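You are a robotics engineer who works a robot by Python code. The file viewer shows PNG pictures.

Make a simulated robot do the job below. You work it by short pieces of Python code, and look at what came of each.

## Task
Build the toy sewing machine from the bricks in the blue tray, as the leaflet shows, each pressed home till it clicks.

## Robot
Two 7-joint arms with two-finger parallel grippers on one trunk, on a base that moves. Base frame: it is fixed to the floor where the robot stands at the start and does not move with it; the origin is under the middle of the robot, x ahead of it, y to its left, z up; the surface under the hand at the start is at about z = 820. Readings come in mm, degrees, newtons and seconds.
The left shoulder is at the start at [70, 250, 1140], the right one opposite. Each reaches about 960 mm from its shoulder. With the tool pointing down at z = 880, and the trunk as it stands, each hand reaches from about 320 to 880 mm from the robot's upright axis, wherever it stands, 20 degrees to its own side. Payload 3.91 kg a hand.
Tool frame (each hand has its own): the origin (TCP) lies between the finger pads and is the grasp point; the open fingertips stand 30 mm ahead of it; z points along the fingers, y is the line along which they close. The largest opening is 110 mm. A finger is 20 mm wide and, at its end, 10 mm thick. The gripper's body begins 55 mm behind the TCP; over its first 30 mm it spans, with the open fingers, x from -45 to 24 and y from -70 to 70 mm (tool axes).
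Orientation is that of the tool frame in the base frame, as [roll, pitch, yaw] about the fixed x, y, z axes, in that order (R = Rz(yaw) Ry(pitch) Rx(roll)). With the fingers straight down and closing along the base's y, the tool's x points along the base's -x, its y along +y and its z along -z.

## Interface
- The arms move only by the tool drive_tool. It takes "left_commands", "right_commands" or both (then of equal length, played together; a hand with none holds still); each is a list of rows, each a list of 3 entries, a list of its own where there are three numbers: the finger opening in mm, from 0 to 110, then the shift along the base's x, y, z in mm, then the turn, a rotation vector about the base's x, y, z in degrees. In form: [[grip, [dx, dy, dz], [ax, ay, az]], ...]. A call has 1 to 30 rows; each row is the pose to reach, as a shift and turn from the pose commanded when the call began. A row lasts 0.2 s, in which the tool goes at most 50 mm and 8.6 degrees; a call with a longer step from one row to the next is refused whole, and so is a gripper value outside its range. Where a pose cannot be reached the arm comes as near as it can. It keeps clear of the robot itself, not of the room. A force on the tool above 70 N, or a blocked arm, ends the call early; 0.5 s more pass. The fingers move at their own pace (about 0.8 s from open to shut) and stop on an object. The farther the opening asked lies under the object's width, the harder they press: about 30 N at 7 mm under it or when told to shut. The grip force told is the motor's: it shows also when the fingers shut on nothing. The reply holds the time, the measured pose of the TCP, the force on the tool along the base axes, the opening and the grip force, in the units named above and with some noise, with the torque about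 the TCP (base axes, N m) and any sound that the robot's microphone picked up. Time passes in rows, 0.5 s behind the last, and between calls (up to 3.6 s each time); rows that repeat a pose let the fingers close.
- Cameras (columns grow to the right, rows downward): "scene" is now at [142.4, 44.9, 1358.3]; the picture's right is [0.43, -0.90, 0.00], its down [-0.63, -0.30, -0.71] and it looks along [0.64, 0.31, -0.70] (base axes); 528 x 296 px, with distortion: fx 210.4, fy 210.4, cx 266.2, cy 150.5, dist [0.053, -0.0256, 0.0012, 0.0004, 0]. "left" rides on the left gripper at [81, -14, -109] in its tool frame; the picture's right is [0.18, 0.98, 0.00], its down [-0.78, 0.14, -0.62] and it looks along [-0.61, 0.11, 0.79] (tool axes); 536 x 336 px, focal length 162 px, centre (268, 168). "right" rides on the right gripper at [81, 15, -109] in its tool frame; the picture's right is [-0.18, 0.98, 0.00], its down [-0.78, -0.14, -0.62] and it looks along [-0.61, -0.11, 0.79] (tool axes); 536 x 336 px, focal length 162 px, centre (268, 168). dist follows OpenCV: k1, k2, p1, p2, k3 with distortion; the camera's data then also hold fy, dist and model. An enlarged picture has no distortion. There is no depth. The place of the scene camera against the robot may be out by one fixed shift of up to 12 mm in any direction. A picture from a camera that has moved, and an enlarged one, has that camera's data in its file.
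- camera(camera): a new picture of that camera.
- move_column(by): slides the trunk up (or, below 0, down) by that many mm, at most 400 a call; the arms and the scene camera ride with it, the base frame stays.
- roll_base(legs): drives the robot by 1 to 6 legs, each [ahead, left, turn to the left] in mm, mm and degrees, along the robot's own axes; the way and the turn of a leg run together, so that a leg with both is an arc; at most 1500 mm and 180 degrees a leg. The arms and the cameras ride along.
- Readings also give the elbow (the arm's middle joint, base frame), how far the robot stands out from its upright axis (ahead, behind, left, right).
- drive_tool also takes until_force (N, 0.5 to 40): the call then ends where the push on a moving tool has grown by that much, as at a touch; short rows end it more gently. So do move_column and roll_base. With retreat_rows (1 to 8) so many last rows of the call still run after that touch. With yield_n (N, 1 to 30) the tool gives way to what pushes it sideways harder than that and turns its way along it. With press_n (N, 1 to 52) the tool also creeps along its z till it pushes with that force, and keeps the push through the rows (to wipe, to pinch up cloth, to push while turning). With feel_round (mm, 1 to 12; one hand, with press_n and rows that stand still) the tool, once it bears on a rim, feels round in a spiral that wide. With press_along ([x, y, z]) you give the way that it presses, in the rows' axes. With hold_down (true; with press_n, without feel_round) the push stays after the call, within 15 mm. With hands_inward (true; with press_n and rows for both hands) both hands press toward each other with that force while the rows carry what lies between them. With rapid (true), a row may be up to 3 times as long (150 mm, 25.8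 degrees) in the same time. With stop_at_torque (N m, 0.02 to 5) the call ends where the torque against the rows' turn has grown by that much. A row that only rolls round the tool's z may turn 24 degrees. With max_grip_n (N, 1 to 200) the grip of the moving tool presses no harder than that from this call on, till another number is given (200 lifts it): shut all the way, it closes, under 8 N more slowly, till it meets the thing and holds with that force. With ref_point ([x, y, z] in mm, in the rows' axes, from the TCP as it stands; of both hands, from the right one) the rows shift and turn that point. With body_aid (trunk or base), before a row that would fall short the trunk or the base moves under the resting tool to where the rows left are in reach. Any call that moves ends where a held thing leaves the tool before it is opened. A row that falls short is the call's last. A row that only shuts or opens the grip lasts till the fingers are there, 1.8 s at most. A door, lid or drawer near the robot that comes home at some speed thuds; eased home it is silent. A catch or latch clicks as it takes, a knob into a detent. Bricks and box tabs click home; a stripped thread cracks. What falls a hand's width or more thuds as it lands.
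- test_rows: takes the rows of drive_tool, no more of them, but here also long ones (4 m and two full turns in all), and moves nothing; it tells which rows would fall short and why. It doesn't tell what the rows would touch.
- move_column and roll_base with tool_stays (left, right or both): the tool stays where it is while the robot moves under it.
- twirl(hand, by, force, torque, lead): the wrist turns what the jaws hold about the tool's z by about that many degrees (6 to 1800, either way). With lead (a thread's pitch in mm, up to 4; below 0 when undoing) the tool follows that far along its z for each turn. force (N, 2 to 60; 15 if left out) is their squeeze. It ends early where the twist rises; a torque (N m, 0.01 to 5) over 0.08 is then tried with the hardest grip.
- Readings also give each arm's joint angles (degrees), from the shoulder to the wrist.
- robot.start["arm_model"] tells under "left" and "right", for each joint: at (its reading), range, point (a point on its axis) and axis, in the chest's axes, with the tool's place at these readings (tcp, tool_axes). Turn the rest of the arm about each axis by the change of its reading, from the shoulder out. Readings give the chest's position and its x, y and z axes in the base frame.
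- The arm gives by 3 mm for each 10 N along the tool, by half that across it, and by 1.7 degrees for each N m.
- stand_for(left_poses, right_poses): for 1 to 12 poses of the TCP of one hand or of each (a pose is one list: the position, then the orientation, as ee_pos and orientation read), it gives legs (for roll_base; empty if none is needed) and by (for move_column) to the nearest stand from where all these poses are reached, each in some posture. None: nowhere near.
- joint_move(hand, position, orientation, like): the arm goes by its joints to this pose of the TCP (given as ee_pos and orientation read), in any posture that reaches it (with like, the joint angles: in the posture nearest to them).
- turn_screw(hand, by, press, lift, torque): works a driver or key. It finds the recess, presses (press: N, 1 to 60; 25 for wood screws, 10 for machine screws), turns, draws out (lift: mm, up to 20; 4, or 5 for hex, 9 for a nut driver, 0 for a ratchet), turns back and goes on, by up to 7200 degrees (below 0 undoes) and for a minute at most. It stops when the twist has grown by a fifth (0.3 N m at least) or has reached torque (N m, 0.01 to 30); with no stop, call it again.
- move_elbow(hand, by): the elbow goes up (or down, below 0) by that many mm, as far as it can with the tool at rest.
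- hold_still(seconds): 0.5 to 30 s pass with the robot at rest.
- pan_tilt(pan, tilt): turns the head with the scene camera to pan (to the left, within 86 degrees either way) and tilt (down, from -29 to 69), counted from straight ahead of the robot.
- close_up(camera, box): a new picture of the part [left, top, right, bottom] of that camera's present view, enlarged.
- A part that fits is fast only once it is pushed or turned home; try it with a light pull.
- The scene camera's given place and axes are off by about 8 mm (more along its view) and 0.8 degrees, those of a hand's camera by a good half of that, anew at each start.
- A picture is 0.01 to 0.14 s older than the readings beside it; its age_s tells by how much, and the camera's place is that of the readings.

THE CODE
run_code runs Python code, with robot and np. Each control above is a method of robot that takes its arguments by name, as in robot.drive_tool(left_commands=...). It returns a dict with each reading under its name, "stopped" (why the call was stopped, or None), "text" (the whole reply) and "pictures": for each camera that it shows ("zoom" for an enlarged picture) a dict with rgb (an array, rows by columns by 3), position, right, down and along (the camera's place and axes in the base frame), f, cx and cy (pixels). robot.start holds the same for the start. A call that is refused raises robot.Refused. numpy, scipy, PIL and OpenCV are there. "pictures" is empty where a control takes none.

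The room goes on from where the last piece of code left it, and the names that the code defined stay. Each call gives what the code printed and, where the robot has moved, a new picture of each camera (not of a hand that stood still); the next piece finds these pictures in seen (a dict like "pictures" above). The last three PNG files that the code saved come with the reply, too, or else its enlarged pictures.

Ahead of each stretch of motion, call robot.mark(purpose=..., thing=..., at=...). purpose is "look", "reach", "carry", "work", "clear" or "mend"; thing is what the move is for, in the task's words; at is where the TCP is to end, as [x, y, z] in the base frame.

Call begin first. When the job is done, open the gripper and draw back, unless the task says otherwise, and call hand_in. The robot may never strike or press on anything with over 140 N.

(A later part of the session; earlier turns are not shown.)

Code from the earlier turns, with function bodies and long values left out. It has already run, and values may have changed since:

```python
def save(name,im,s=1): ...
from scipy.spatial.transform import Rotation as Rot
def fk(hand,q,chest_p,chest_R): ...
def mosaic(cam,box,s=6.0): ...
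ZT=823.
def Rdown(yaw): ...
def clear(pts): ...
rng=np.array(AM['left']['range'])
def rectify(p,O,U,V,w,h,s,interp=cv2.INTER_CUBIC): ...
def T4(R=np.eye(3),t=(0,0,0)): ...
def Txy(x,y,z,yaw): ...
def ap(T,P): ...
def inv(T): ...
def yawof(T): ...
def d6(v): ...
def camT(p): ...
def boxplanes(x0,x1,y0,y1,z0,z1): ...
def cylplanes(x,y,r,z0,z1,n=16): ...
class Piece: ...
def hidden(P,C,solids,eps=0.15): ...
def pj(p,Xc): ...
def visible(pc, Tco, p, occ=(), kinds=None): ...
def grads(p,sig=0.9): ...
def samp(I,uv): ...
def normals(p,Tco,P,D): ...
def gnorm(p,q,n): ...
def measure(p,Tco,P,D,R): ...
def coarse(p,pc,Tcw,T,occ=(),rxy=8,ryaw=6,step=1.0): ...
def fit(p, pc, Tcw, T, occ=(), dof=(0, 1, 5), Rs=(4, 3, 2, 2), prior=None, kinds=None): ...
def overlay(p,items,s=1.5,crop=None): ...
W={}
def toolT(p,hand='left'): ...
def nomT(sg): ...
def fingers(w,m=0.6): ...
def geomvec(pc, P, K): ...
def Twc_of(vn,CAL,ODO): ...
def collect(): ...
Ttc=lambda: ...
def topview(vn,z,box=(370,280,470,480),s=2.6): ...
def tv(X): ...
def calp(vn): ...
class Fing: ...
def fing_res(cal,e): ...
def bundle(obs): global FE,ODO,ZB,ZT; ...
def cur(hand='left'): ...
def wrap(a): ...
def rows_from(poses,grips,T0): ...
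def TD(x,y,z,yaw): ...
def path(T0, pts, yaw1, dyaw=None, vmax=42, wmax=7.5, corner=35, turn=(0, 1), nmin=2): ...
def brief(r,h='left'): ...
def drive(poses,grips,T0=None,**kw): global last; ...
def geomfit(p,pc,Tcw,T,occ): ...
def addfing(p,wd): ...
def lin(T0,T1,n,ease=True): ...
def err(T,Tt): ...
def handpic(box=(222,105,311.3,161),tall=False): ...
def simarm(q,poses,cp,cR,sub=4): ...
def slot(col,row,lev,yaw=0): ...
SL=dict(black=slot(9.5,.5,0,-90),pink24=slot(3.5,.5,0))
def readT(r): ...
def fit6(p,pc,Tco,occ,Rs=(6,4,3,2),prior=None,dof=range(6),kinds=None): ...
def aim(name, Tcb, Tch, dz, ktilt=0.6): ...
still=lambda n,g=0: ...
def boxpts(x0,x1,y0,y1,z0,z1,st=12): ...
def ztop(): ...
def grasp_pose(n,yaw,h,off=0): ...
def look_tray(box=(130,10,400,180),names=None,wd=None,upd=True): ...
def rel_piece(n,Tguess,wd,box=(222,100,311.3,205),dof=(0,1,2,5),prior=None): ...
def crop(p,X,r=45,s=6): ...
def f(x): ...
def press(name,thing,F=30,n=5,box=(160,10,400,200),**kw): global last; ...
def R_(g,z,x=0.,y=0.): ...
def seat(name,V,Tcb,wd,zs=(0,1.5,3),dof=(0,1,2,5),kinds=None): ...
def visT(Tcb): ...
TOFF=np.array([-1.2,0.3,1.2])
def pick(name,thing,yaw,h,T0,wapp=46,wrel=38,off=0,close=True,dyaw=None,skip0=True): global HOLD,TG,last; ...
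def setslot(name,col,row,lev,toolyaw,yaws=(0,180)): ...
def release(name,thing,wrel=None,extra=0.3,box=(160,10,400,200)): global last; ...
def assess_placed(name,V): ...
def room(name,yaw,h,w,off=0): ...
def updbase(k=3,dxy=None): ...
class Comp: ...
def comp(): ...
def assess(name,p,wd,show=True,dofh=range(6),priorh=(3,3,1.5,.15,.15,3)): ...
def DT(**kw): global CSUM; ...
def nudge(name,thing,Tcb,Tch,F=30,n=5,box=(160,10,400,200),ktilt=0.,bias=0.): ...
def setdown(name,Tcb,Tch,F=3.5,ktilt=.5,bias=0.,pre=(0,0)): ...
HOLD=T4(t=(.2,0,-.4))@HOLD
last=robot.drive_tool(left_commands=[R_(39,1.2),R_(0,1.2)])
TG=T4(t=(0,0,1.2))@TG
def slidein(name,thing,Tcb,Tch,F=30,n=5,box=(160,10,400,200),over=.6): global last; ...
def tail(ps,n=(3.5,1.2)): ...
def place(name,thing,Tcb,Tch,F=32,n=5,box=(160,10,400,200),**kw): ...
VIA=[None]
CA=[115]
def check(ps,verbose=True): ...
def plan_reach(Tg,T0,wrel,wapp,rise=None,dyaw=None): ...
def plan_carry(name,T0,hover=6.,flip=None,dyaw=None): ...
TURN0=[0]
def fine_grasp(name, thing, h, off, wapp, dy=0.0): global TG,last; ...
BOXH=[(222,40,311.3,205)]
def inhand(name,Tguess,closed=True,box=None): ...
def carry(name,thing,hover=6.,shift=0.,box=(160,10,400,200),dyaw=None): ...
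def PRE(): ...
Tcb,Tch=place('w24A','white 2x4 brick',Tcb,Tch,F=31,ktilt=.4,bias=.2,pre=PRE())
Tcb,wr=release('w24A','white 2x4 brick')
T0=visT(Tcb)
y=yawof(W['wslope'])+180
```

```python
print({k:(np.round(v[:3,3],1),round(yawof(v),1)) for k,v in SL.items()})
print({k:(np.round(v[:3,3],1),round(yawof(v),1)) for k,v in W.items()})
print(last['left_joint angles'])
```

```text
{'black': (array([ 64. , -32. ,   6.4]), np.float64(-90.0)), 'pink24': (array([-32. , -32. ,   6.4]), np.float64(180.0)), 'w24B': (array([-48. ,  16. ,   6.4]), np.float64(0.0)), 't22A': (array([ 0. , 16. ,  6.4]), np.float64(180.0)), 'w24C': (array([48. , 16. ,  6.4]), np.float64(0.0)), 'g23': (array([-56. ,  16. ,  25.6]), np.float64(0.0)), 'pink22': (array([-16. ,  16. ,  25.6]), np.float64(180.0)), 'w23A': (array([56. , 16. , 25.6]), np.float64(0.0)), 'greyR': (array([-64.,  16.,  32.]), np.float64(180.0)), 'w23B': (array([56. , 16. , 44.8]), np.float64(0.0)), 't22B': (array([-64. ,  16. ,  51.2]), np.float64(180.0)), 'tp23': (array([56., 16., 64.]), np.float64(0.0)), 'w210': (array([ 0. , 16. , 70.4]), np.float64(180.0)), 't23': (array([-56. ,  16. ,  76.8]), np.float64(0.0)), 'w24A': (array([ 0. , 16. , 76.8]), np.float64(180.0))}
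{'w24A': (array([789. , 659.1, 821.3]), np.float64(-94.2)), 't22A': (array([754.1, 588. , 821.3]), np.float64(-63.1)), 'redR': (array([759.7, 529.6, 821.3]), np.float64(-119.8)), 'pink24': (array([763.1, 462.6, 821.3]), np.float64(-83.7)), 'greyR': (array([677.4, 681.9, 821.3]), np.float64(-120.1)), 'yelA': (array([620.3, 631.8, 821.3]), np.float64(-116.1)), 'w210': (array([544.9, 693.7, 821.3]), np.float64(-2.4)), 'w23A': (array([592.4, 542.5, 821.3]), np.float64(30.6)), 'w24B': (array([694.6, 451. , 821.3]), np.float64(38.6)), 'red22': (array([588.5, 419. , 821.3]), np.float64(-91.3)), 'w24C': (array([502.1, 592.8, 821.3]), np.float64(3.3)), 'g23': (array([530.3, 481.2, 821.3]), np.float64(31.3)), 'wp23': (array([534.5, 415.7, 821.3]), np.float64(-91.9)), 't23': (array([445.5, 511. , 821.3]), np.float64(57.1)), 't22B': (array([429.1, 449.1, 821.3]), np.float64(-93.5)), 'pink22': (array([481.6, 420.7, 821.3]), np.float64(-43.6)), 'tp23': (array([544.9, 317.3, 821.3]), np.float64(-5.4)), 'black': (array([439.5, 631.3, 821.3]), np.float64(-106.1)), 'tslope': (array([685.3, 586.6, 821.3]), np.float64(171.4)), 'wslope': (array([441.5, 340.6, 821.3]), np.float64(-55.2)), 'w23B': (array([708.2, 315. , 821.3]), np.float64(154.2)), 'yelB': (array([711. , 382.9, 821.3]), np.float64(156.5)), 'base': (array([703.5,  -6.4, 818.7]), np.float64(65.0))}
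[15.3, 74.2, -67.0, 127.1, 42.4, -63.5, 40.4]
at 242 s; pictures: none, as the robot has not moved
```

```python
SL['wslope']=slot(9,3.5,11,0)
print(yawof(W['base']@SL['wslope']@inv(HOLD)), yawof(TG))
for t0 in (0,80,120,150,200):
    TURN0[0]=t0
    keep=SL['wslope'].copy();SL['wslope']=T4(t=(4,0,0))@keep
    ps,Tt=plan_carry('wslope',TG,5,dyaw=120);SL['wslope']=keep
    print(t0,check(ps))
print(Tt[:3,3])
```

```text
-115.40214339414614 124.77607452038264
22 rows; arm clearance 94 gripper clearance 17 joint margins [82. 54. 81. 12. 91. 20. 42.] max dq 9 end q [ 50.  31. -52.  72.  54. -92. 129.] [ 540.  381. 1132.]
0 False
24 rows; arm clearance 94 gripper clearance 23 joint margins [82. 54. 81. 12. 91. 19. 42.] max dq 9 end q [ 50.  31. -52.  72.  54. -92. 129.] [ 539.  380. 1130.]
80 True
25 rows; arm clearance 94 gripper clearance 23 joint margins [82. 54. 81. 12. 91. 19. 42.] max dq 8 end q [ 50.  31. -52.  72.  54. -92. 129.] [ 538.  380. 1129.]
120 True
26 rows; arm clearance 94 gripper clearance 23 joint margins [82. 54. 81. 12. 90. 19. 42.] max dq 8 end q [ 49.  31. -51.  72.  53. -92. 129.] [ 537.  379. 1128.]
150 True
27 rows; arm clearance 94 gripper clearance 23 joint margins [82. 54. 81. 12. 90. 18. 43.] max dq 8 end q [ 49.  31. -50.  72.  53. -93. 129.] [ 536.  378. 1125.]
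200 True
[713.75  53.56 930.23]
at 242 s; pictures: none, as the robot has not moved
```

```python
TURN0[0]=90
Tcb,Tch=carry('wslope','white 2x3 slope',hover=5,shift=4,dyaw=120)
```

```text
25 rows; arm clearance 94 gripper clearance 24 joint margins [82. 54. 81. 12. 91. 19. 42.] max dq 8 end q [ 50.  31. -52.  72.  54. -92. 129.] [ 539.  380. 1130.]
t 247.6 stop None pos [715.2, 53.5, 940.8] [-179.7, 0.4, -115.0] F [0.2, -0.6, -0.2] M [0.01, -0.02, -0.02] w 30.8 29.6 
  q [49.4, 31.4, -51.2, 73.8, 53.0, -92.6, 129.9] elbow [537.9, 382.1, 1129.1] chest z 1345.4
  >> left joints allow a turn about the tool's z of: [310.0, -90.0]
base vs map [ 1.3   1.21  0.41  0.21 -0.09  0.06] q 0.77 1692
hold change [-0.19 -0.21  0.34  0.05 -0.14  0.64] q 0.66 hold [-1.6  -0.26 35.1 ]
piece in slot frame [ 3.79 -1.14  9.6  -0.44 -0.45 -0.3 ]
vision - aim [ 0.39 -0.84  0.53  0.02 -0.36  0.16]
at 248 s; pictures: scene, left, a.png
```

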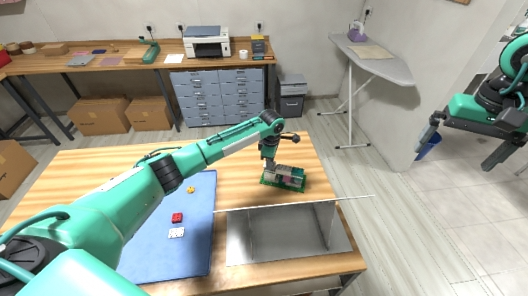

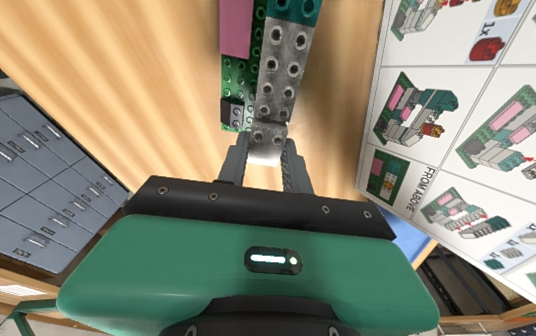

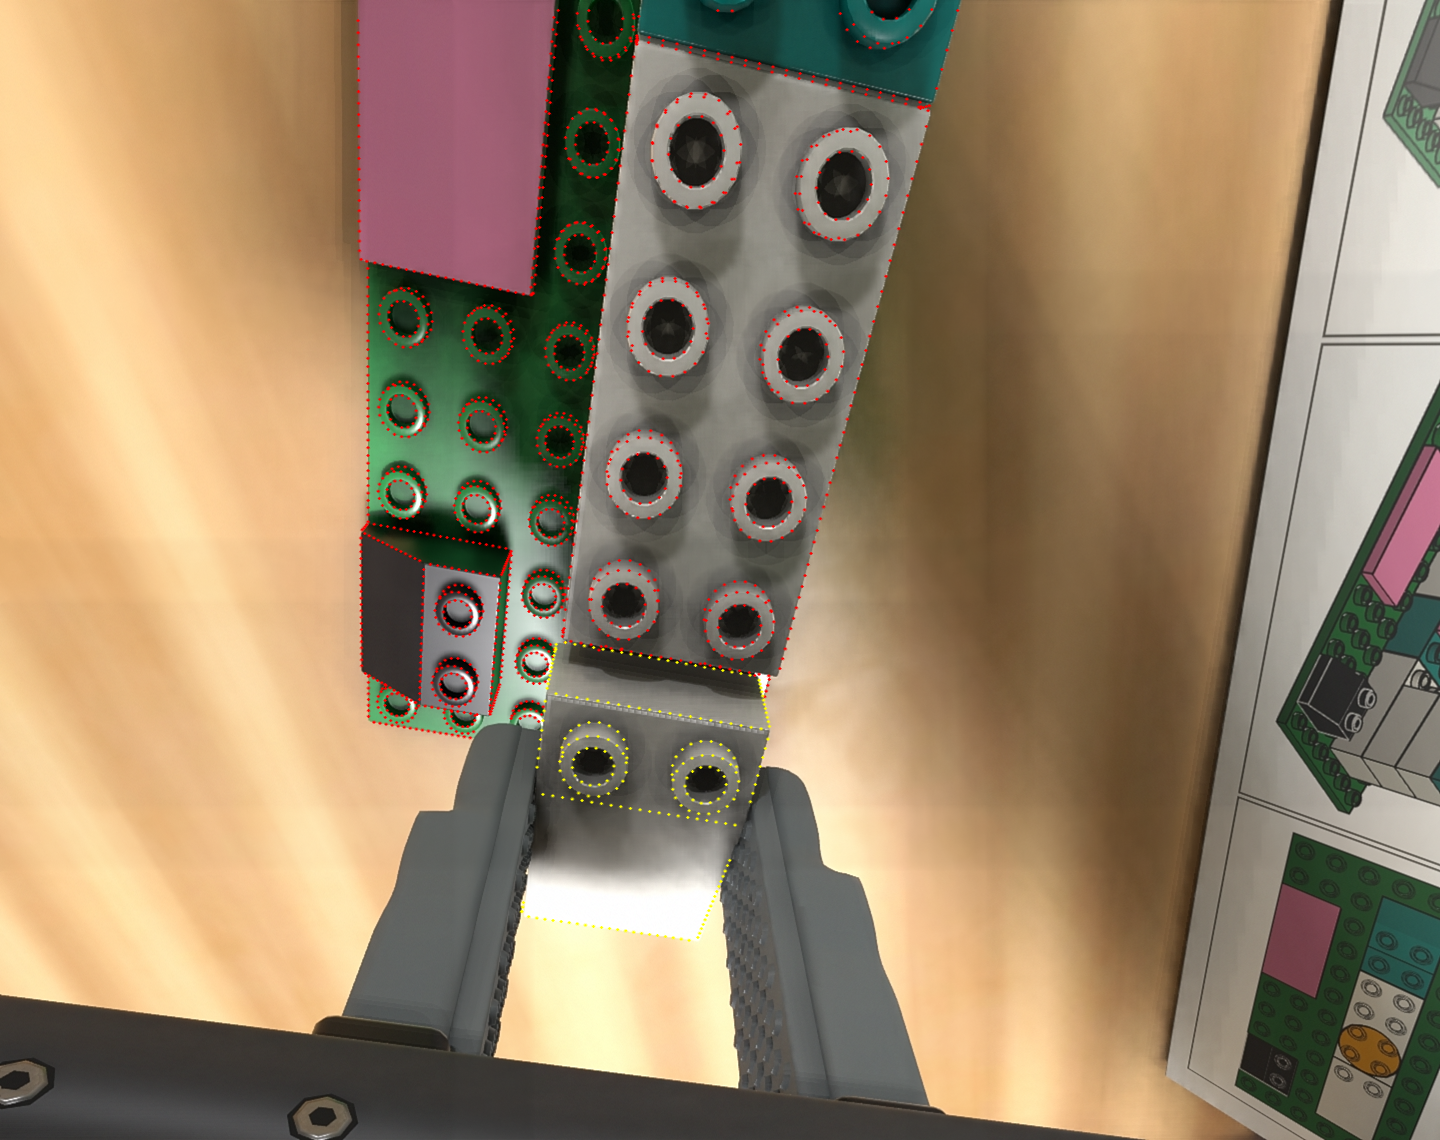

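```python
Tcb,Tch=place('wslope','white 2x3 slope',Tcb,Tch,F=30,ktilt=.3,bias=.2,pre=PRE())
TURN0[0]=0;VIA[0]=None;CA[0]=115
```

```text
correction [-2.28 -2.96 -2.81 -0.07  0.18  0.3 ]
t 249.5 stop stopped in row 7 (left hand): the force on the tool changed by as much as was asked; the commanded pose now lies on the row's line, as far along as the tool got pos [711.4, 48.3, 934.0] [179.8, 0.3, -115.1] F [-0.3, 0.5, 0.4] M [0.04, -0.02, -0.02] w 30.8 30.2 
  q [49.3, 30.6, -51.3, 72.7, 53.0, -92.4, 129.7] elbow [534.8, 377.8, 1125.9] chest z 1345.4
  >> left joints allow a turn about the tool's z of: [310.0, -90.0]
  >> stopped in row 7 (left hand): the force on the tool changed by as much as was asked; the commanded pose now lies on the row's line, as far along as the tool got
base vs map [-0.3  -1.12 -0.26  0.15 -0.14  0.15] q 0.77 1705
hold change [-0.01 -0.03  0.1   0.   -0.21  0.1 ] q 0.62 hold [-1.42 -0.08 34.86]
piece in slot frame [-0.03 -0.08  3.76  0.18 -0.45  0.05]
t 250.8 stop None pos [711.3, 49.0, 931.3] [-179.9, 0.2, -115.0] F [-2.8, 5.4, 28.6] M [0.12, 0.09, 0.01] w 30.8 30.3 
  q [49.2, 30.0, -51.2, 71.3, 52.5, -91.6, 128.9] elbow [534.7, 374.3, 1124.7] chest z 1346.2
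  >> left joints allow a turn about the tool's z of: [310.0, -90.0]
  >> heard: click
base vs map [-0.2  -0.58  0.54  0.13 -0.13  0.28] q 0.77 1677
hold change [-0.35  0.05  0.49 -0.05 -0.05  0.13] q 0.51 hold [-1.76 -0.   35.26]
piece in slot frame [ 0.3  -0.05 -0.1  -0.06 -0.21 -0.01]
at 251 s; pictures: scene, left, a.png
```

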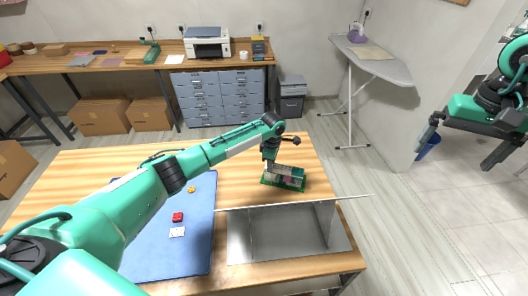

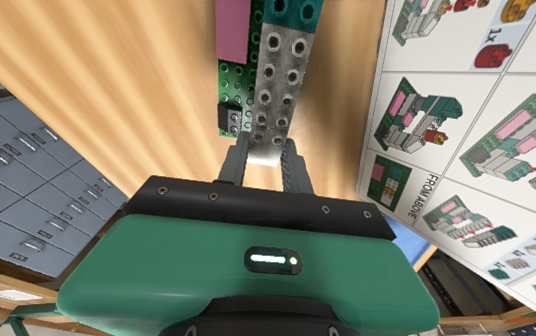

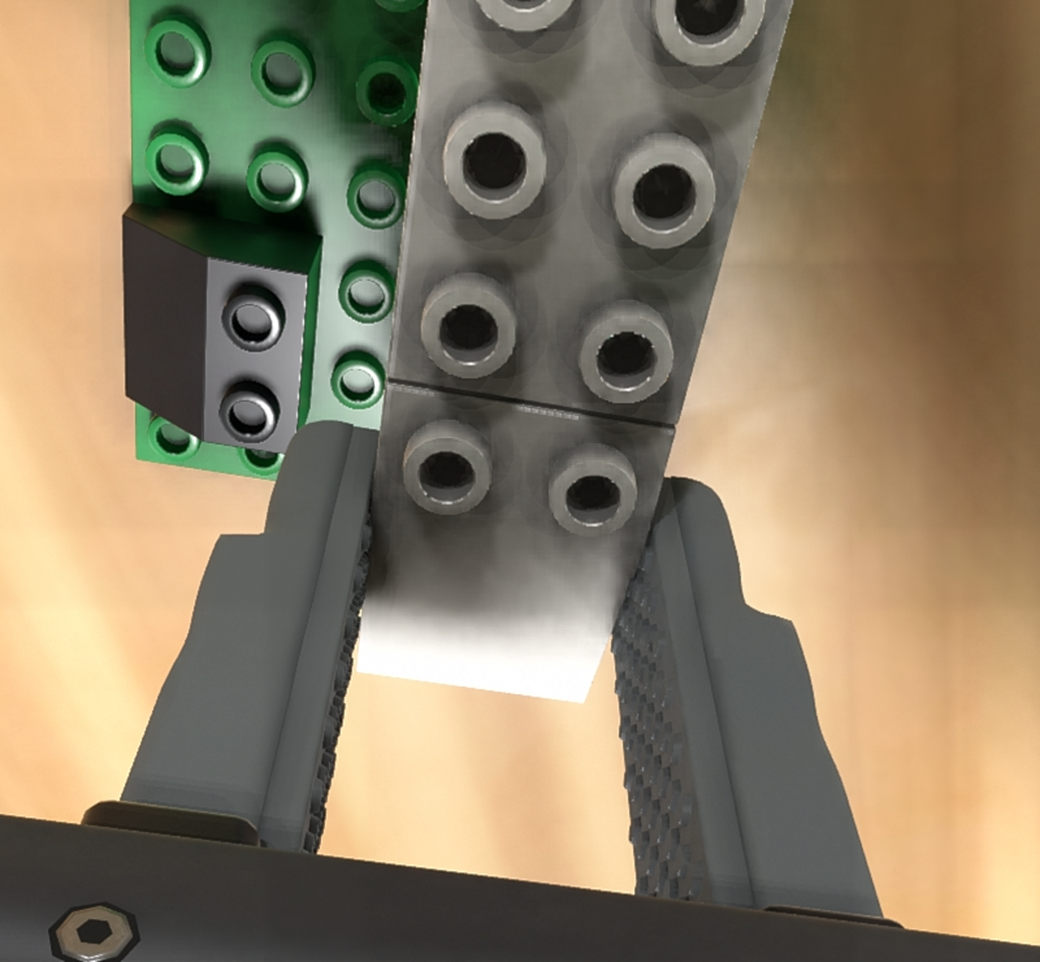

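```python
Tcb,wr=release('wslope','white 2x3 slope');updbase(4);T0=visT(Tcb)
print(HOLD,TOFF,BOXH)
for n,h in (('tslope',5),('redR',5),('yelA',2.2),('yelB',2.2)):
    for k in range(4):
        y=(yawof(W[n])+k*90)%360
        if y<130 or y>260: continue
        if n=='tslope' and k%2: continue
        room(n,y,h,46)
        Tg=T4(t=TOFF)@grasp_pose(n,y,h,0);ps,gs=plan_reach(Tg,T0,wr,46);print(n,y,check(ps[1:]))
```

```text
t 252.0 stop None pos [711.7, 48.5, 928.0] [180.0, 0.2, -115.0] F [0.0, 0.3, -0.3] M [0.0, 0.05, 0.0] w 38.7 0.1 
  q [48.7, 30.4, -51.1, 72.5, 52.4, -91.9, 129.5] elbow [531.1, 379.9, 1120.4] chest z 1344.9
  >> left joints allow a turn about the tool's z of: [310.0, -90.0]
base vs map [ 0.94 -2.17 -0.7   0.09 -0.12  0.26] q 0.75 1840
wslope on its seat [ 0.21  0.   -0.04  0.    0.    0.08] q 0.62 222
base [703.89  -7.04 818.66] 65.18
[[-1.    0.01  0.   -1.41]
 [ 0.01  1.    0.   -0.05]
 [-0.    0.   -1.   34.77]
 [ 0.    0.    0.    1.  ]] [-1.2  0.3  1.2] [(222, 90, 311.3, 205)]
tslope 171 room [(np.float64(45.2), 'yelA'), (np.float64(56.6), 'redR')]
17 rows; arm clearance 153 gripper clearance 114 joint margins [76. 54. 92. 47. 69. 19. 42.] max dq 12 end q [ 10.  87. -55.  83.  93. -44.  20.] [ 446.  694. 1311.]
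tslope 171.41033950078068 True
redR 240 room [(np.float64(33.5), 'tslope'), (np.float64(118.0), 'yelA')]
16 rows; arm clearance 153 gripper clearance 127 joint margins [80. 54. 96. 56. 81. 19. 42.] max dq 5 end q [ 15.  73. -40.  71.  81. -62.  87.] [ 459.  660. 1223.]
redR 240.20143798459327 True
redR 150 room [(np.float64(65.4), 'tslope'), (np.float64(99.4), 'yelB')]
17 rows; arm clearance 153 gripper clearance 127 joint margins [88. 54. 96. 56. 78. 19. 42.] max dq 12 end q [ 22.  75. -51.  71.  85. -59.  -2.] [ 469.  658. 1240.]
redR 150.20143798459327 True
yelA 244 room [(np.float64(19.4), 'tslope'), (np.float64(116.9), 'redR')]
18 rows; arm clearance 153 gripper clearance 97 joint margins [65. 46. 87. 40. 61. 19. 41.] max dq 8 end q [ -1.  95. -59.  90. 100. -30.  91.] [ 441.  700. 1363.]
yelA 243.93973364687025 True
yelA 154 room [(np.float64(52.5), 'tslope'), (np.float64(144.3), 'redR')]
18 rows; arm clearance 153 gripper clearance 90 joint margins [74. 47. 80. 40. 63. 19. 42.] max dq 14 end q [  8.  94. -67.  90.  99. -31.   1.] [ 438.  702. 1360.]
yelA 153.93973364687025 True
yelB 156 room [(np.float64(96.1), 'red22'), (np.float64(99.2), 'redR')]
17 rows; arm clearance 153 gripper clearance 108 joint margins [94. 54. 92. 52. 91. 19. 42.] max dq 9 end q [ 28.  68. -55.  86.  71. -65.  27.] [ 484.  628. 1207.]
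yelB 156.47965470699668 True
yelB 246 room [(np.float64(68.7), 'red22'), (np.float64(122.2), 'wp23')]
12 rows; arm clearance 153 gripper clearance 116 joint margins [85. 54. 96. 52. 95. 19. 42.] max dq 5 end q [ 19.  65. -41.  86.  67. -70. 115.] [ 468.  629. 1181.]
yelB 246.47965470699668 True
at 252 s; pictures: scene, left, 1371_zoom.png, 1372_zoom.png, 1373_zoom.png
```

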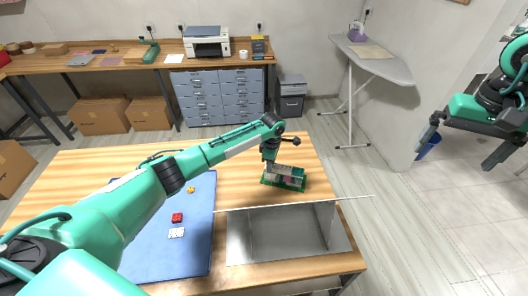

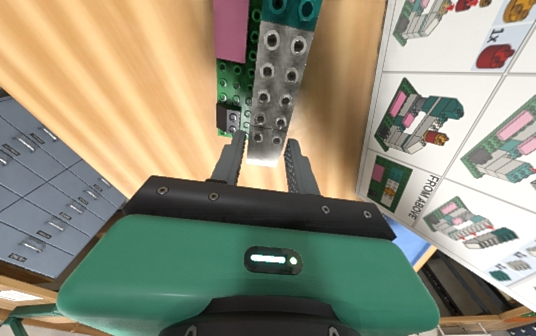

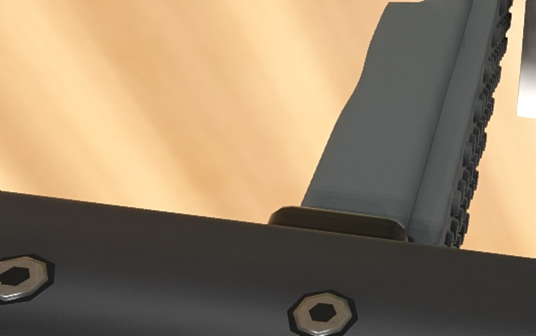

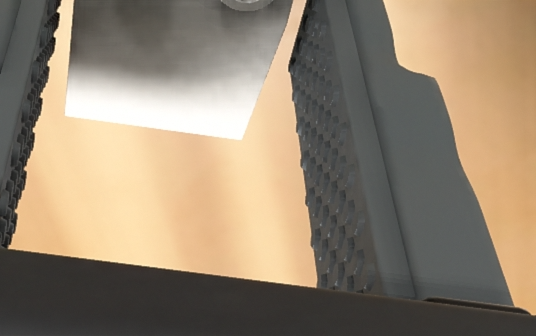

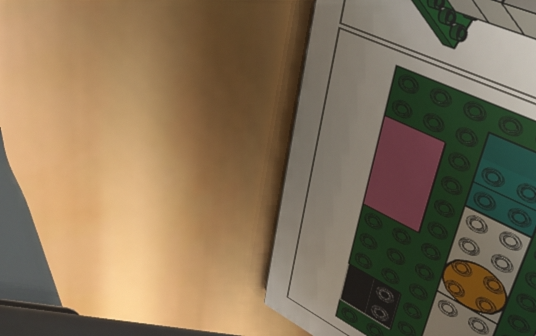

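```python
V=mosaic('left',(350,0,536,215))
im=np.rot90(V['rgb'],1).copy();print(im.shape)
save('a.png',im,1.)
```

```text
(1116, 1290, 3)
at 252 s; pictures: a.png
```

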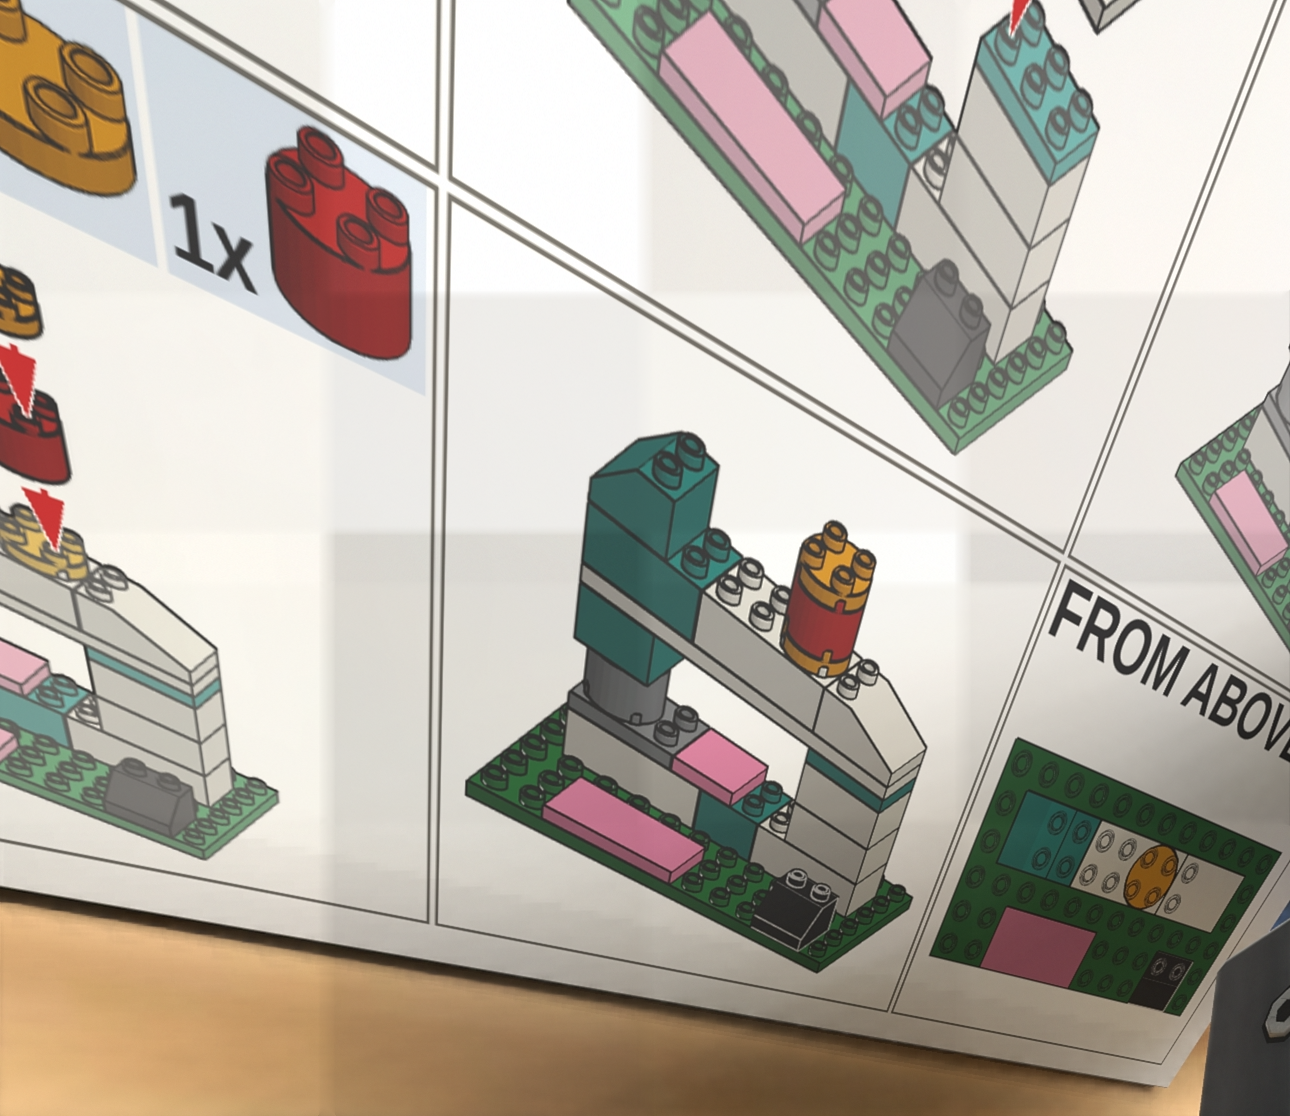

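```python
T=pick('tslope','teal 2x2 slope',yawof(W['tslope']),5,T0,wapp=46,wrel=wr)
```

```text
18 rows; arm clearance 153 gripper clearance 114 joint margins [76. 54. 92. 47. 69. 19. 42.] max dq 12 end q [ 10.  87. -55.  83.  93. -44.  20.] [ 446.  694. 1311.]
t 256.9 stop None pos [684.2, 586.4, 859.6] [-180.0, -0.1, 171.5] F [-0.2, 0.5, 0.5] M [-0.01, 0.01, -0.01] w 30.6 29.6 
  q [8.6, 87.6, -54.3, 84.1, 92.7, -44.2, 21.2] elbow [445.1, 699.0, 1318.2] chest z 1346.7
  >> left joints allow a turn about the tool's z of: [190.0, -150.0]
reading - aim [ 0.13 -0.53  2.08  0.01  0.1   0.09]
tslope in tool [ 0.95 -0.09 35.61] [-179.89    0.18    0.41] q 0.73 vs plan [ 0.95 -0.09  0.61]
at 257 s; pictures: scene, left, a.png
```

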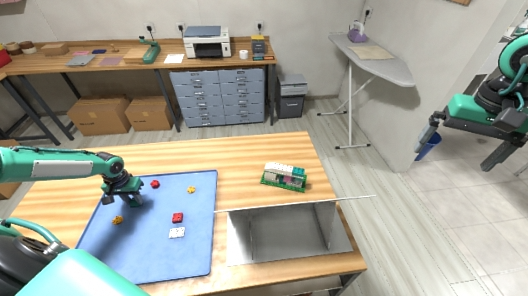

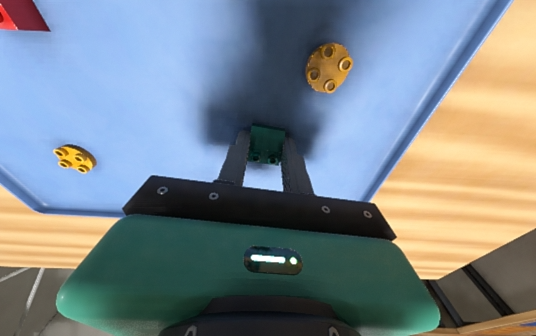

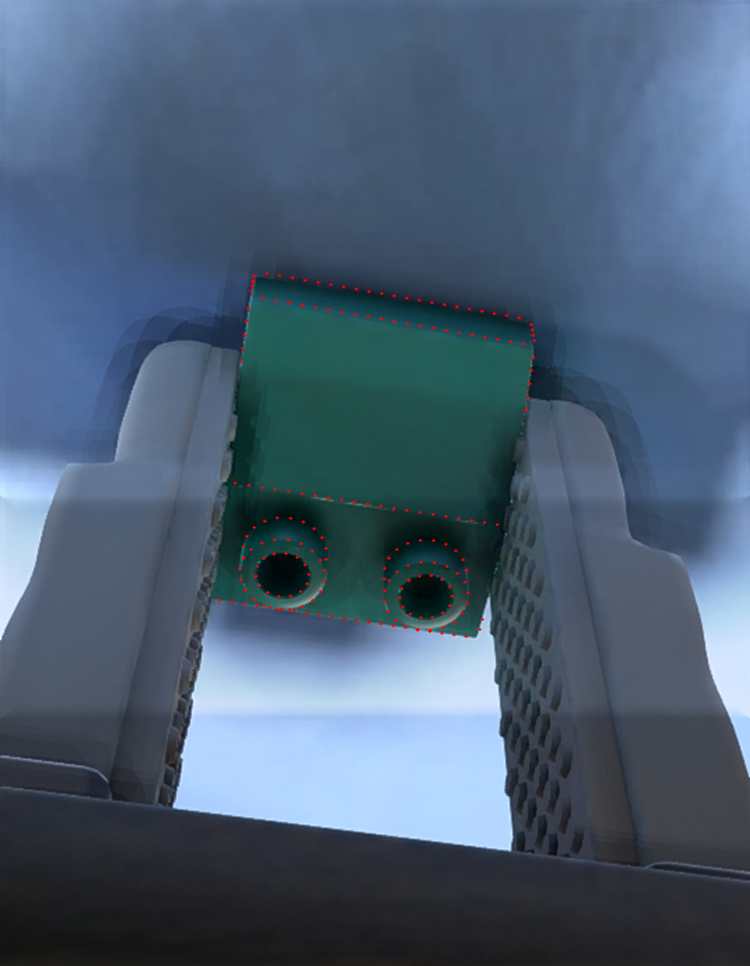

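```python
SL['tslope']=slot(1.5,3.5,14,180);print(yawof(W['base']@SL['tslope']@inv(HOLD)),ztop())
Tcb,Tch=carry('tslope','teal 2x2 slope',hover=5,box=(180,30,360,200))
```

```text
-114.41016604309654 919.1605404724603
21 rows; arm clearance 93 gripper clearance 96 joint margins [75. 40. 93. 41. 69. 15. 36.] max dq 11 end q [ 53.  17. -51.  66.  48. -96. 135.] [ 520.  284. 1126.]
NOT RUN
at 257 s; pictures: none, as the robot has not moved
```

```python
ps,Tt=plan_carry('tslope',TG,5)
cp=np.array(last['chest position']);cR=np.array(last['chest axes']).T
o=simarm(last['left_joint angles'],ps,cp,cR,sub=3)
for x in o[::2]: print(np.round(x[0]),np.round(x[1]),round(x[2]), x[3:] if len(x)>3 else '')
```

```text
[  9.  89. -54.  85.  93. -45.  21.] [ 445.  699. 1325.] 375 
[ 11.  92. -51.  93.  90. -50.  33.] [ 443.  701. 1346.] 374 
[ 16.  86. -46.  99.  81. -61.  54.] [ 452.  692. 1310.] 318 
[ 23.  77. -44. 102.  74. -73.  72.] [ 468.  666. 1258.] 274 
[ 31.  67. -43. 102.  68. -84.  88.] [ 491.  620. 1207.] 246 
[ 38.  55. -45. 100.  63. -93. 102.] [ 514.  554. 1167.] 218 
[ 43.  44. -47.  94.  58. -97. 115.] [ 530.  477. 1139.] 185 
[ 48.  33. -49.  85.  54. -99. 125.] [ 535.  395. 1126.] 153 
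[ 53.  22. -50.  73.  50. -99. 135.] [ 530.  311. 1129.] 114 
[ 53.  17. -51.  66.  48. -96. 135.] [ 521.  284. 1127.] 94 
[ 53.  17. -51.  66.  48. -96. 135.] [ 520.  284. 1126.] 93
at 257 s; pictures: none, as the robot has not moved
```

```python
def nullmove(q,by):
    q=np.array(q,float);p0,R0,pts,ax=fk('left',q,cp,cR);z0=pts[3][2]
    for k in range(400):
        p,R,pts,ax=fk('left',q,cp,cR)
        if (pts[3][2]-z0)*np.sign(by)>=abs(by): break
        J=np.vstack([np.cross(ax,p-pts).T,ax.T*200]);nv=np.linalg.svd(J)[2][-1]
        dz=fk('left',q+nv*.1,cp,cR)[2][3][2]-pts[3][2];nv*=np.sign(dz*by)
        e=np.r_[p0-p,Rot.from_matrix(R0@R.T).as_rotvec()*200]
        q=q+nv*.3+np.degrees(np.linalg.pinv(J)@e)
    return q
for by in (0,20,40,60,80):
    q=nullmove(last['left_joint angles'],by) if by else np.array(last['left_joint angles'])
    o=simarm(q,ps,cp,cR,sub=3);Q=np.array([x[0] for x in o]);marg=np.minimum(Q-rng[:,0],rng[:,1]-Q).min(0)
    print(by,q.round(0),'->',o[-1][0].round(0),o[-1][1].round(0),round(min(x[2] for x in o)),marg.round(0))
print(rng)
```

```text
0 [  9.  88. -54.  84.  93. -44.  21.] -> [ 53.  17. -51.  66.  48. -96. 135.] [ 520.  284. 1126.] 93 [75. 40. 93. 41. 69. 15. 36.]
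20 [  91.   87. -141.   84.   97.  -40.   21.] -> [  87.   20. -119.   66.  101.  -62.  145.] [ 582.  261. 1320.] 241 [71. 43.  7. 41. 63. 52. 27.]
40 [  91.   87. -141.   84.   97.  -40.   21.] -> [  87.   20. -119.   66.  101.  -62.  145.] [ 582.  261. 1320.] 241 [71. 43.  7. 41. 63. 52. 27.]
60 [  91.   87. -141.   84.   97.  -40.   21.] -> [  87.   20. -119.   66.  101.  -62.  145.] [ 582.  261. 1320.] 241 [71. 43.  7. 41. 63. 52. 27.]
80 [  91.   87. -141.   84.   97.  -40.   21.] -> [  87.   20. -119.   66.  101.  -62.  145.] [ 582.  261. 1320.] 241 [71. 43.  7. 41. 63. 52. 27.]
[[ -66.  170.]
 [ -23.  147.]
 [-147.  147.]
 [   2.  144.]
 [-164.  164.]
 [-115.  115.]
 [-172.  172.]]
at 257 s; pictures: none, as the robot has not moved
```

```python
Tt=W['base']@SL['tslope']@inv(HOLD);hv=Tt[:3,3]+[0,0,9.4];p0=TG[:3,3];print(hv,p0)
def variant(turn,zc,xb,up=0):
    T0=T4(t=(0,0,up))@TG
    pts=([[p0[0],p0[1],ZT+24+35+30]] if up==0 else [])+[[xb,250,zc],[hv[0],hv[1],max(zc,986)],hv]
    ps=path(T0,pts,yawof(Tt),turn=turn,corner=22)
    o=simarm(last['left_joint angles'],ps,cp+[0,0,up],cR,sub=3);Q=np.array([x[0] for x in o]);marg=np.minimum(Q-rng[:,0],rng[:,1]-Q).min(0)
    print(turn,zc,xb,up,len(ps),o[-1][0].round(0),o[-1][1].round(0),round(min(x[2] for x in o)),marg.round(0))
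for turn in((.07,.4),(.07,.95),(.55,.95)):
    for zc,xb in((986,672),(986,740),(1040,672)):
        variant(turn,zc,xb)
for up in(50,70,100): variant((.0,.95),986,672,up)
```

```text
[662.82 -57.64 959.67] [684.07 586.93 857.52]
(0.07, 0.4) 986 672 0 24 [ 55.  19. -56.  66.  52. -94. 137.] [ 530.  288. 1138.] 108 [75. 42. 91. 41. 69. 17. 33.]
(0.07, 0.4) 986 740 0 24 [ 55.  19. -56.  66.  52. -94. 137.] [ 529.  288. 1138.] 107 [75. 42. 91. 50. 69. 18. 35.]
(0.07, 0.4) 1040 672 0 25 [ 56.  19. -56.  66.  52. -94. 137.] [ 530.  288. 1139.] 108 [75. 42. 91. 39. 69. 12. 32.]
(0.07, 0.95) 986 672 0 19 [ 53.  17. -52.  66.  48. -96. 135.] [ 521.  284. 1126.] 94 [75. 40. 93. 41. 69. 15. 36.]
(0.07, 0.95) 986 740 0 20 [ 53.  17. -51.  66.  48. -96. 135.] [ 520.  283. 1126.] 93 [75. 40. 93. 50. 69. 16. 36.]
(0.07, 0.95) 1040 672 0 21 [ 53.  17. -52.  66.  48. -96. 135.] [ 521.  284. 1127.] 94 [75. 40. 93. 39. 69. 10. 36.]
(0.55, 0.95) 986 672 0 22 [ 51.  16. -47.  66.  44. -98. 133.] [ 511.  279. 1115.] 80 [75. 39. 93. 41. 69. 14. 38.]
(0.55, 0.95) 986 740 0 22 [ 51.  16. -47.  66.  44. -98. 133.] [ 511.  279. 1115.] 80 [75. 39. 93. 50. 69. 14. 38.]
(0.55, 0.95) 1040 672 0 23 [ 51.  16. -47.  66.  44. -98. 133.] [ 511.  279. 1116.] 80 [75. 39. 93. 39. 69.  9. 38.]
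(0.0, 0.95) 986 672 50 18 [ 51.  16. -53.  61.  47. -90. 134.] [ 511.  280. 1164.] 113 [76. 39. 94. 45. 74. 21. 38.]
(0.0, 0.95) 986 672 70 18 [ 51.  15. -54.  59.  46. -88. 133.] [ 505.  276. 1179.] 120 [76. 38. 93. 47. 74. 23. 39.]
(0.0, 0.95) 986 672 100 18 [ 50.  14. -54.  54.  45. -84. 131.] [ 497.  270. 1202.] 134 [76. 37. 93. 49. 74. 26. 40.]
at 257 s; pictures: none, as the robot has not moved
```

```python
TURN1=[None]
def plan_carry(name,T0,hover=6.,flip=None,dyaw=None):
    Tt=W['base']@SL[name]@inv(HOLD);Tt=TD(*Tt[:3,3],yawof(Tt));hv=Tt[:3,3]+[0,0,4.4+hover];hz=HOLD[2,3]
    z1=ZT+24+hz+20;z2=max(ztop()+hz+14,hv[2]+16);p0=T0[:3,3]
    pts=[[p0[0],p0[1],z1+10]]
    xm=p0[0]+(hv[0]-p0[0])*(250-p0[1])/(hv[1]-p0[1])
    if xm<670: pts.append([670,265,max(z1,z2)+10])
    elif z2>z1+15: pts.append([xm,250,z2+10])
    pts+=[[hv[0],hv[1],z2+10],hv]
    Ls=np.linalg.norm(np.diff(np.vstack([p0,pts]),axis=0),axis=1);L=Ls.sum()
    return tail(path(T0,pts,yawof(Tt),dyaw=dyaw,turn=((Ls[0]+5+TURN0[0])/L,TURN1[0] or 1-(Ls[-1]+5)/L),corner=22)),Tt
TURN1[0]=.38;CA[0]=104
Tcb,Tch=carry('tslope','teal 2x2 slope',hover=5,box=(180,30,360,200))
TURN1[0]=None
```

```text
26 rows; arm clearance 108 gripper clearance 96 joint margins [75. 42. 91. 41. 69. 17. 33.] max dq 11 end q [ 55.  19. -56.  66.  52. -94. 137.] [ 530.  288. 1139.]
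t 263.2 stop None pos [663.6, -57.9, 960.1] [179.9, -0.1, -114.3] F [0.1, -0.4, 0.7] M [0.01, 0.02, 0.02] w 30.6 30.3 
  q [55.2, 19.3, -55.9, 67.9, 52.0, -94.3, 137.9] elbow [528.3, 292.0, 1138.7] chest z 1346.0
  >> left joints allow a turn about the tool's z of: [310.0, -70.0]
base vs map [ 1.58  0.43 -0.75  0.01  0.03  0.03] q 0.81 1635
hold change [-0.8   0.09  1.13  0.01 -0.02 -0.21] q 0.81 hold [ 0.15 -0.   36.74]
piece in slot frame [ 0.33 -0.62  9.45  0.05 -0.26  0.29]
vision - aim [-0.9  -0.64  1.17 -0.06  0.11  0.08]
at 263 s; pictures: scene, left, a.png
```

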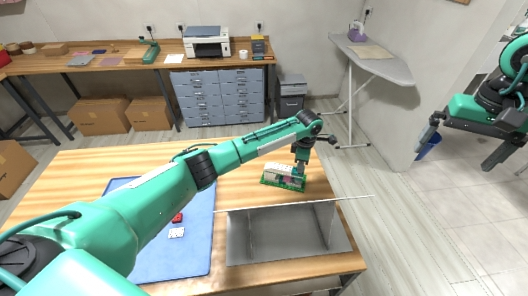

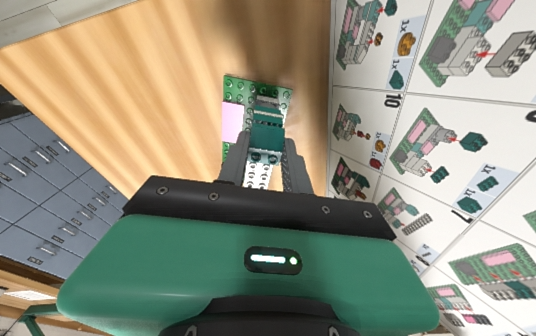

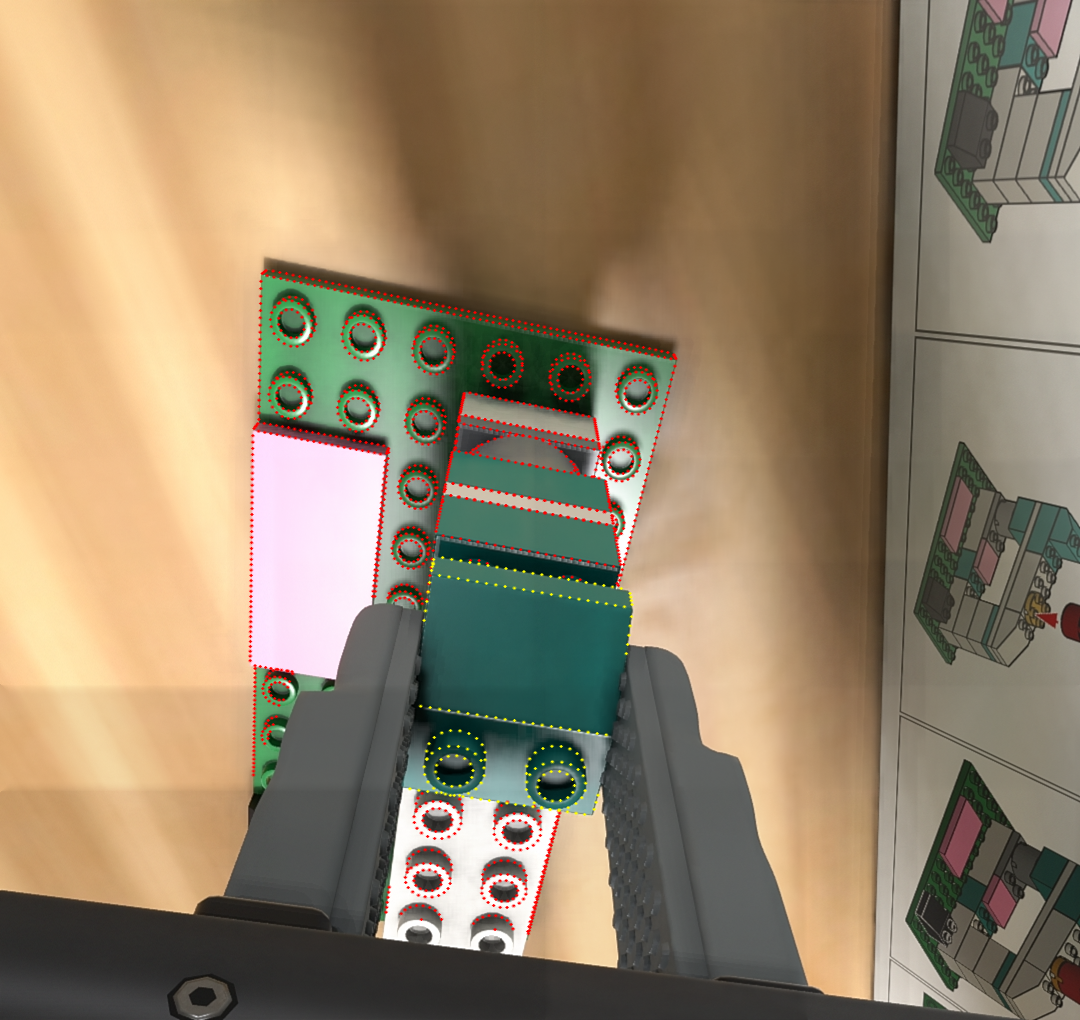

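```python
HOLD=Ttc()@Tch
Tcb,Tch=place('tslope','teal 2x2 slope',Tcb,Tch,F=30,ktilt=.3,pre=PRE(),box=(180,30,360,200))
```

```text
correction [ 0.31  0.05 -2.65  0.08 -0.02 -0.29]
t 264.7 stop stopped in row 5 (left hand): the force on the tool changed by as much as was asked; the commanded pose now lies on the row's line, as far along as the tool got pos [665.4, -58.1, 954.5] [179.9, -0.1, -114.3] F [-0.4, 1.1, -0.4] M [-0.02, 0.04, -0.03] w 30.6 29.6 
  q [55.0, 19.2, -55.9, 67.3, 51.7, -93.8, 137.4] elbow [528.7, 291.9, 1133.3] chest z 1345.9
  >> left joints allow a turn about the tool's z of: [310.0, -70.0]
  >> stopped in row 5 (left hand): the force on the tool changed by as much as was asked; the commanded pose now lies on the row's line, as far along as the tool got
base vs map [ 1.36 -0.71 -1.15  0.06  0.06  0.07] q 0.82 1588
hold change [ 0.03 -0.01 -0.09  0.01 -0.04  0.01] q 0.83 hold [ 0.17 -0.02 36.65]
piece in slot frame [-1.41  0.71  4.36  0.11 -0.26  0.24]
t 265.7 stop None pos [664.1, -58.2, 955.3] [-180.0, -0.1, -114.9] F [0.5, 1.4, 4.8] M [-0.01, -0.05, 0.02] w 30.6 30.1 
  q [55.0, 19.1, -55.9, 67.2, 51.7, -93.7, 137.0] elbow [528.7, 291.9, 1133.3] chest z 1346.0
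  >> left joints allow a turn about the tool's z of: [310.0, -70.0]
base vs map [ 0.82 -0.48 -0.15  0.14  0.03 -0.05] q 0.84 1615
hold change [-0.05  0.02  0.07  0.01 -0.03  0.05] q 0.83 hold [ 0.09  0.02 36.81]
piece in slot frame [-0.99  0.31  4.09  0.22 -0.35 -0.28]
NOT PRESSED
at 266 s; pictures: scene, left, a.png
```

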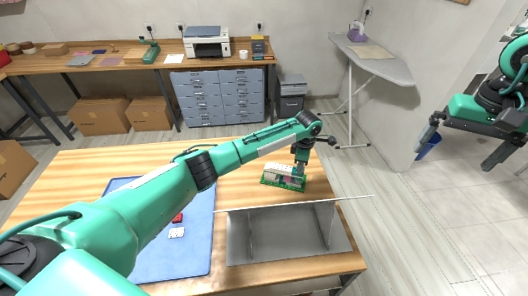

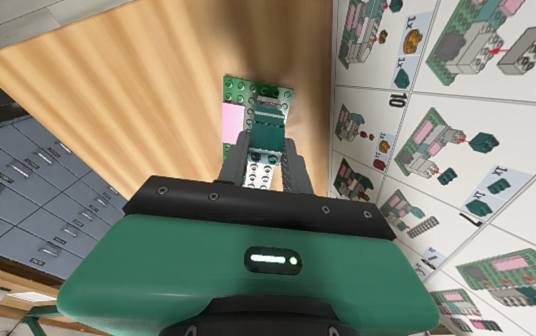

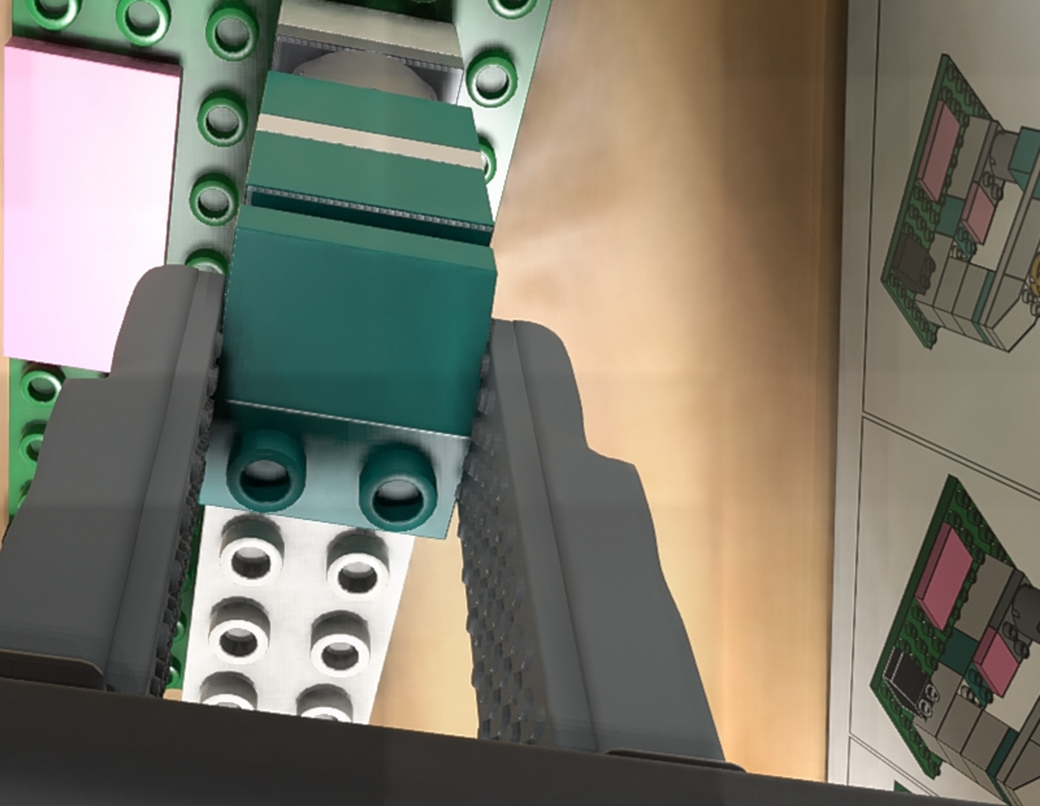

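```python
Tcb,Tch=slidein('tslope','teal 2x2 slope',Tcb,Tch,F=30,box=(180,30,360,200),over=.9)
```

```text
t 266.7 stop None pos [662.4, -59.0, 954.1] [-180.0, 0.0, -114.3] F [0.6, 0.3, 3.3] M [0.04, 0.0, 0.0] w 30.6 30.1 
  q [54.9, 18.9, -55.9, 67.1, 51.5, -93.8, 137.6] elbow [528.2, 293.4, 1135.4] chest z 1346.0
  >> left joints allow a turn about the tool's z of: [310.0, -70.0]
base vs map [-0.11 -0.38 -0.37  0.08 -0.    0.09] q 0.82 1585
hold change [ 0.16 -0.05 -0.42  0.02 -0.13 -0.03] q 0.79 hold [ 0.31 -0.05 36.31]
piece in slot frame [ 0.34  0.    3.57  0.17 -0.1   0.26]
t 267.9 stop None pos [662.5, -59.2, 951.3] [-180.0, 0.0, -114.3] F [-2.3, 4.5, 30.7] M [0.26, 0.18, -0.01] w 30.6 29.7 
  q [54.8, 18.3, -55.8, 65.5, 51.2, -93.1, 136.7] elbow [525.0, 287.1, 1135.0] chest z 1346.4
  >> left joints allow a turn about the tool's z of: [310.0, -70.0]
  >> heard: click
base vs map [-0.14 -0.28  0.14  0.25  0.02  0.12] q 0.83 1573
hold change [ 0.12 -0.02 -0.27  0.01 -0.03  0.02] q 0.67 hold [ 0.26 -0.03 36.47]
piece in slot frame [ 0.27  0.03  0.24  0.26 -0.35  0.18]
at 268 s; pictures: scene, left, a.png
```

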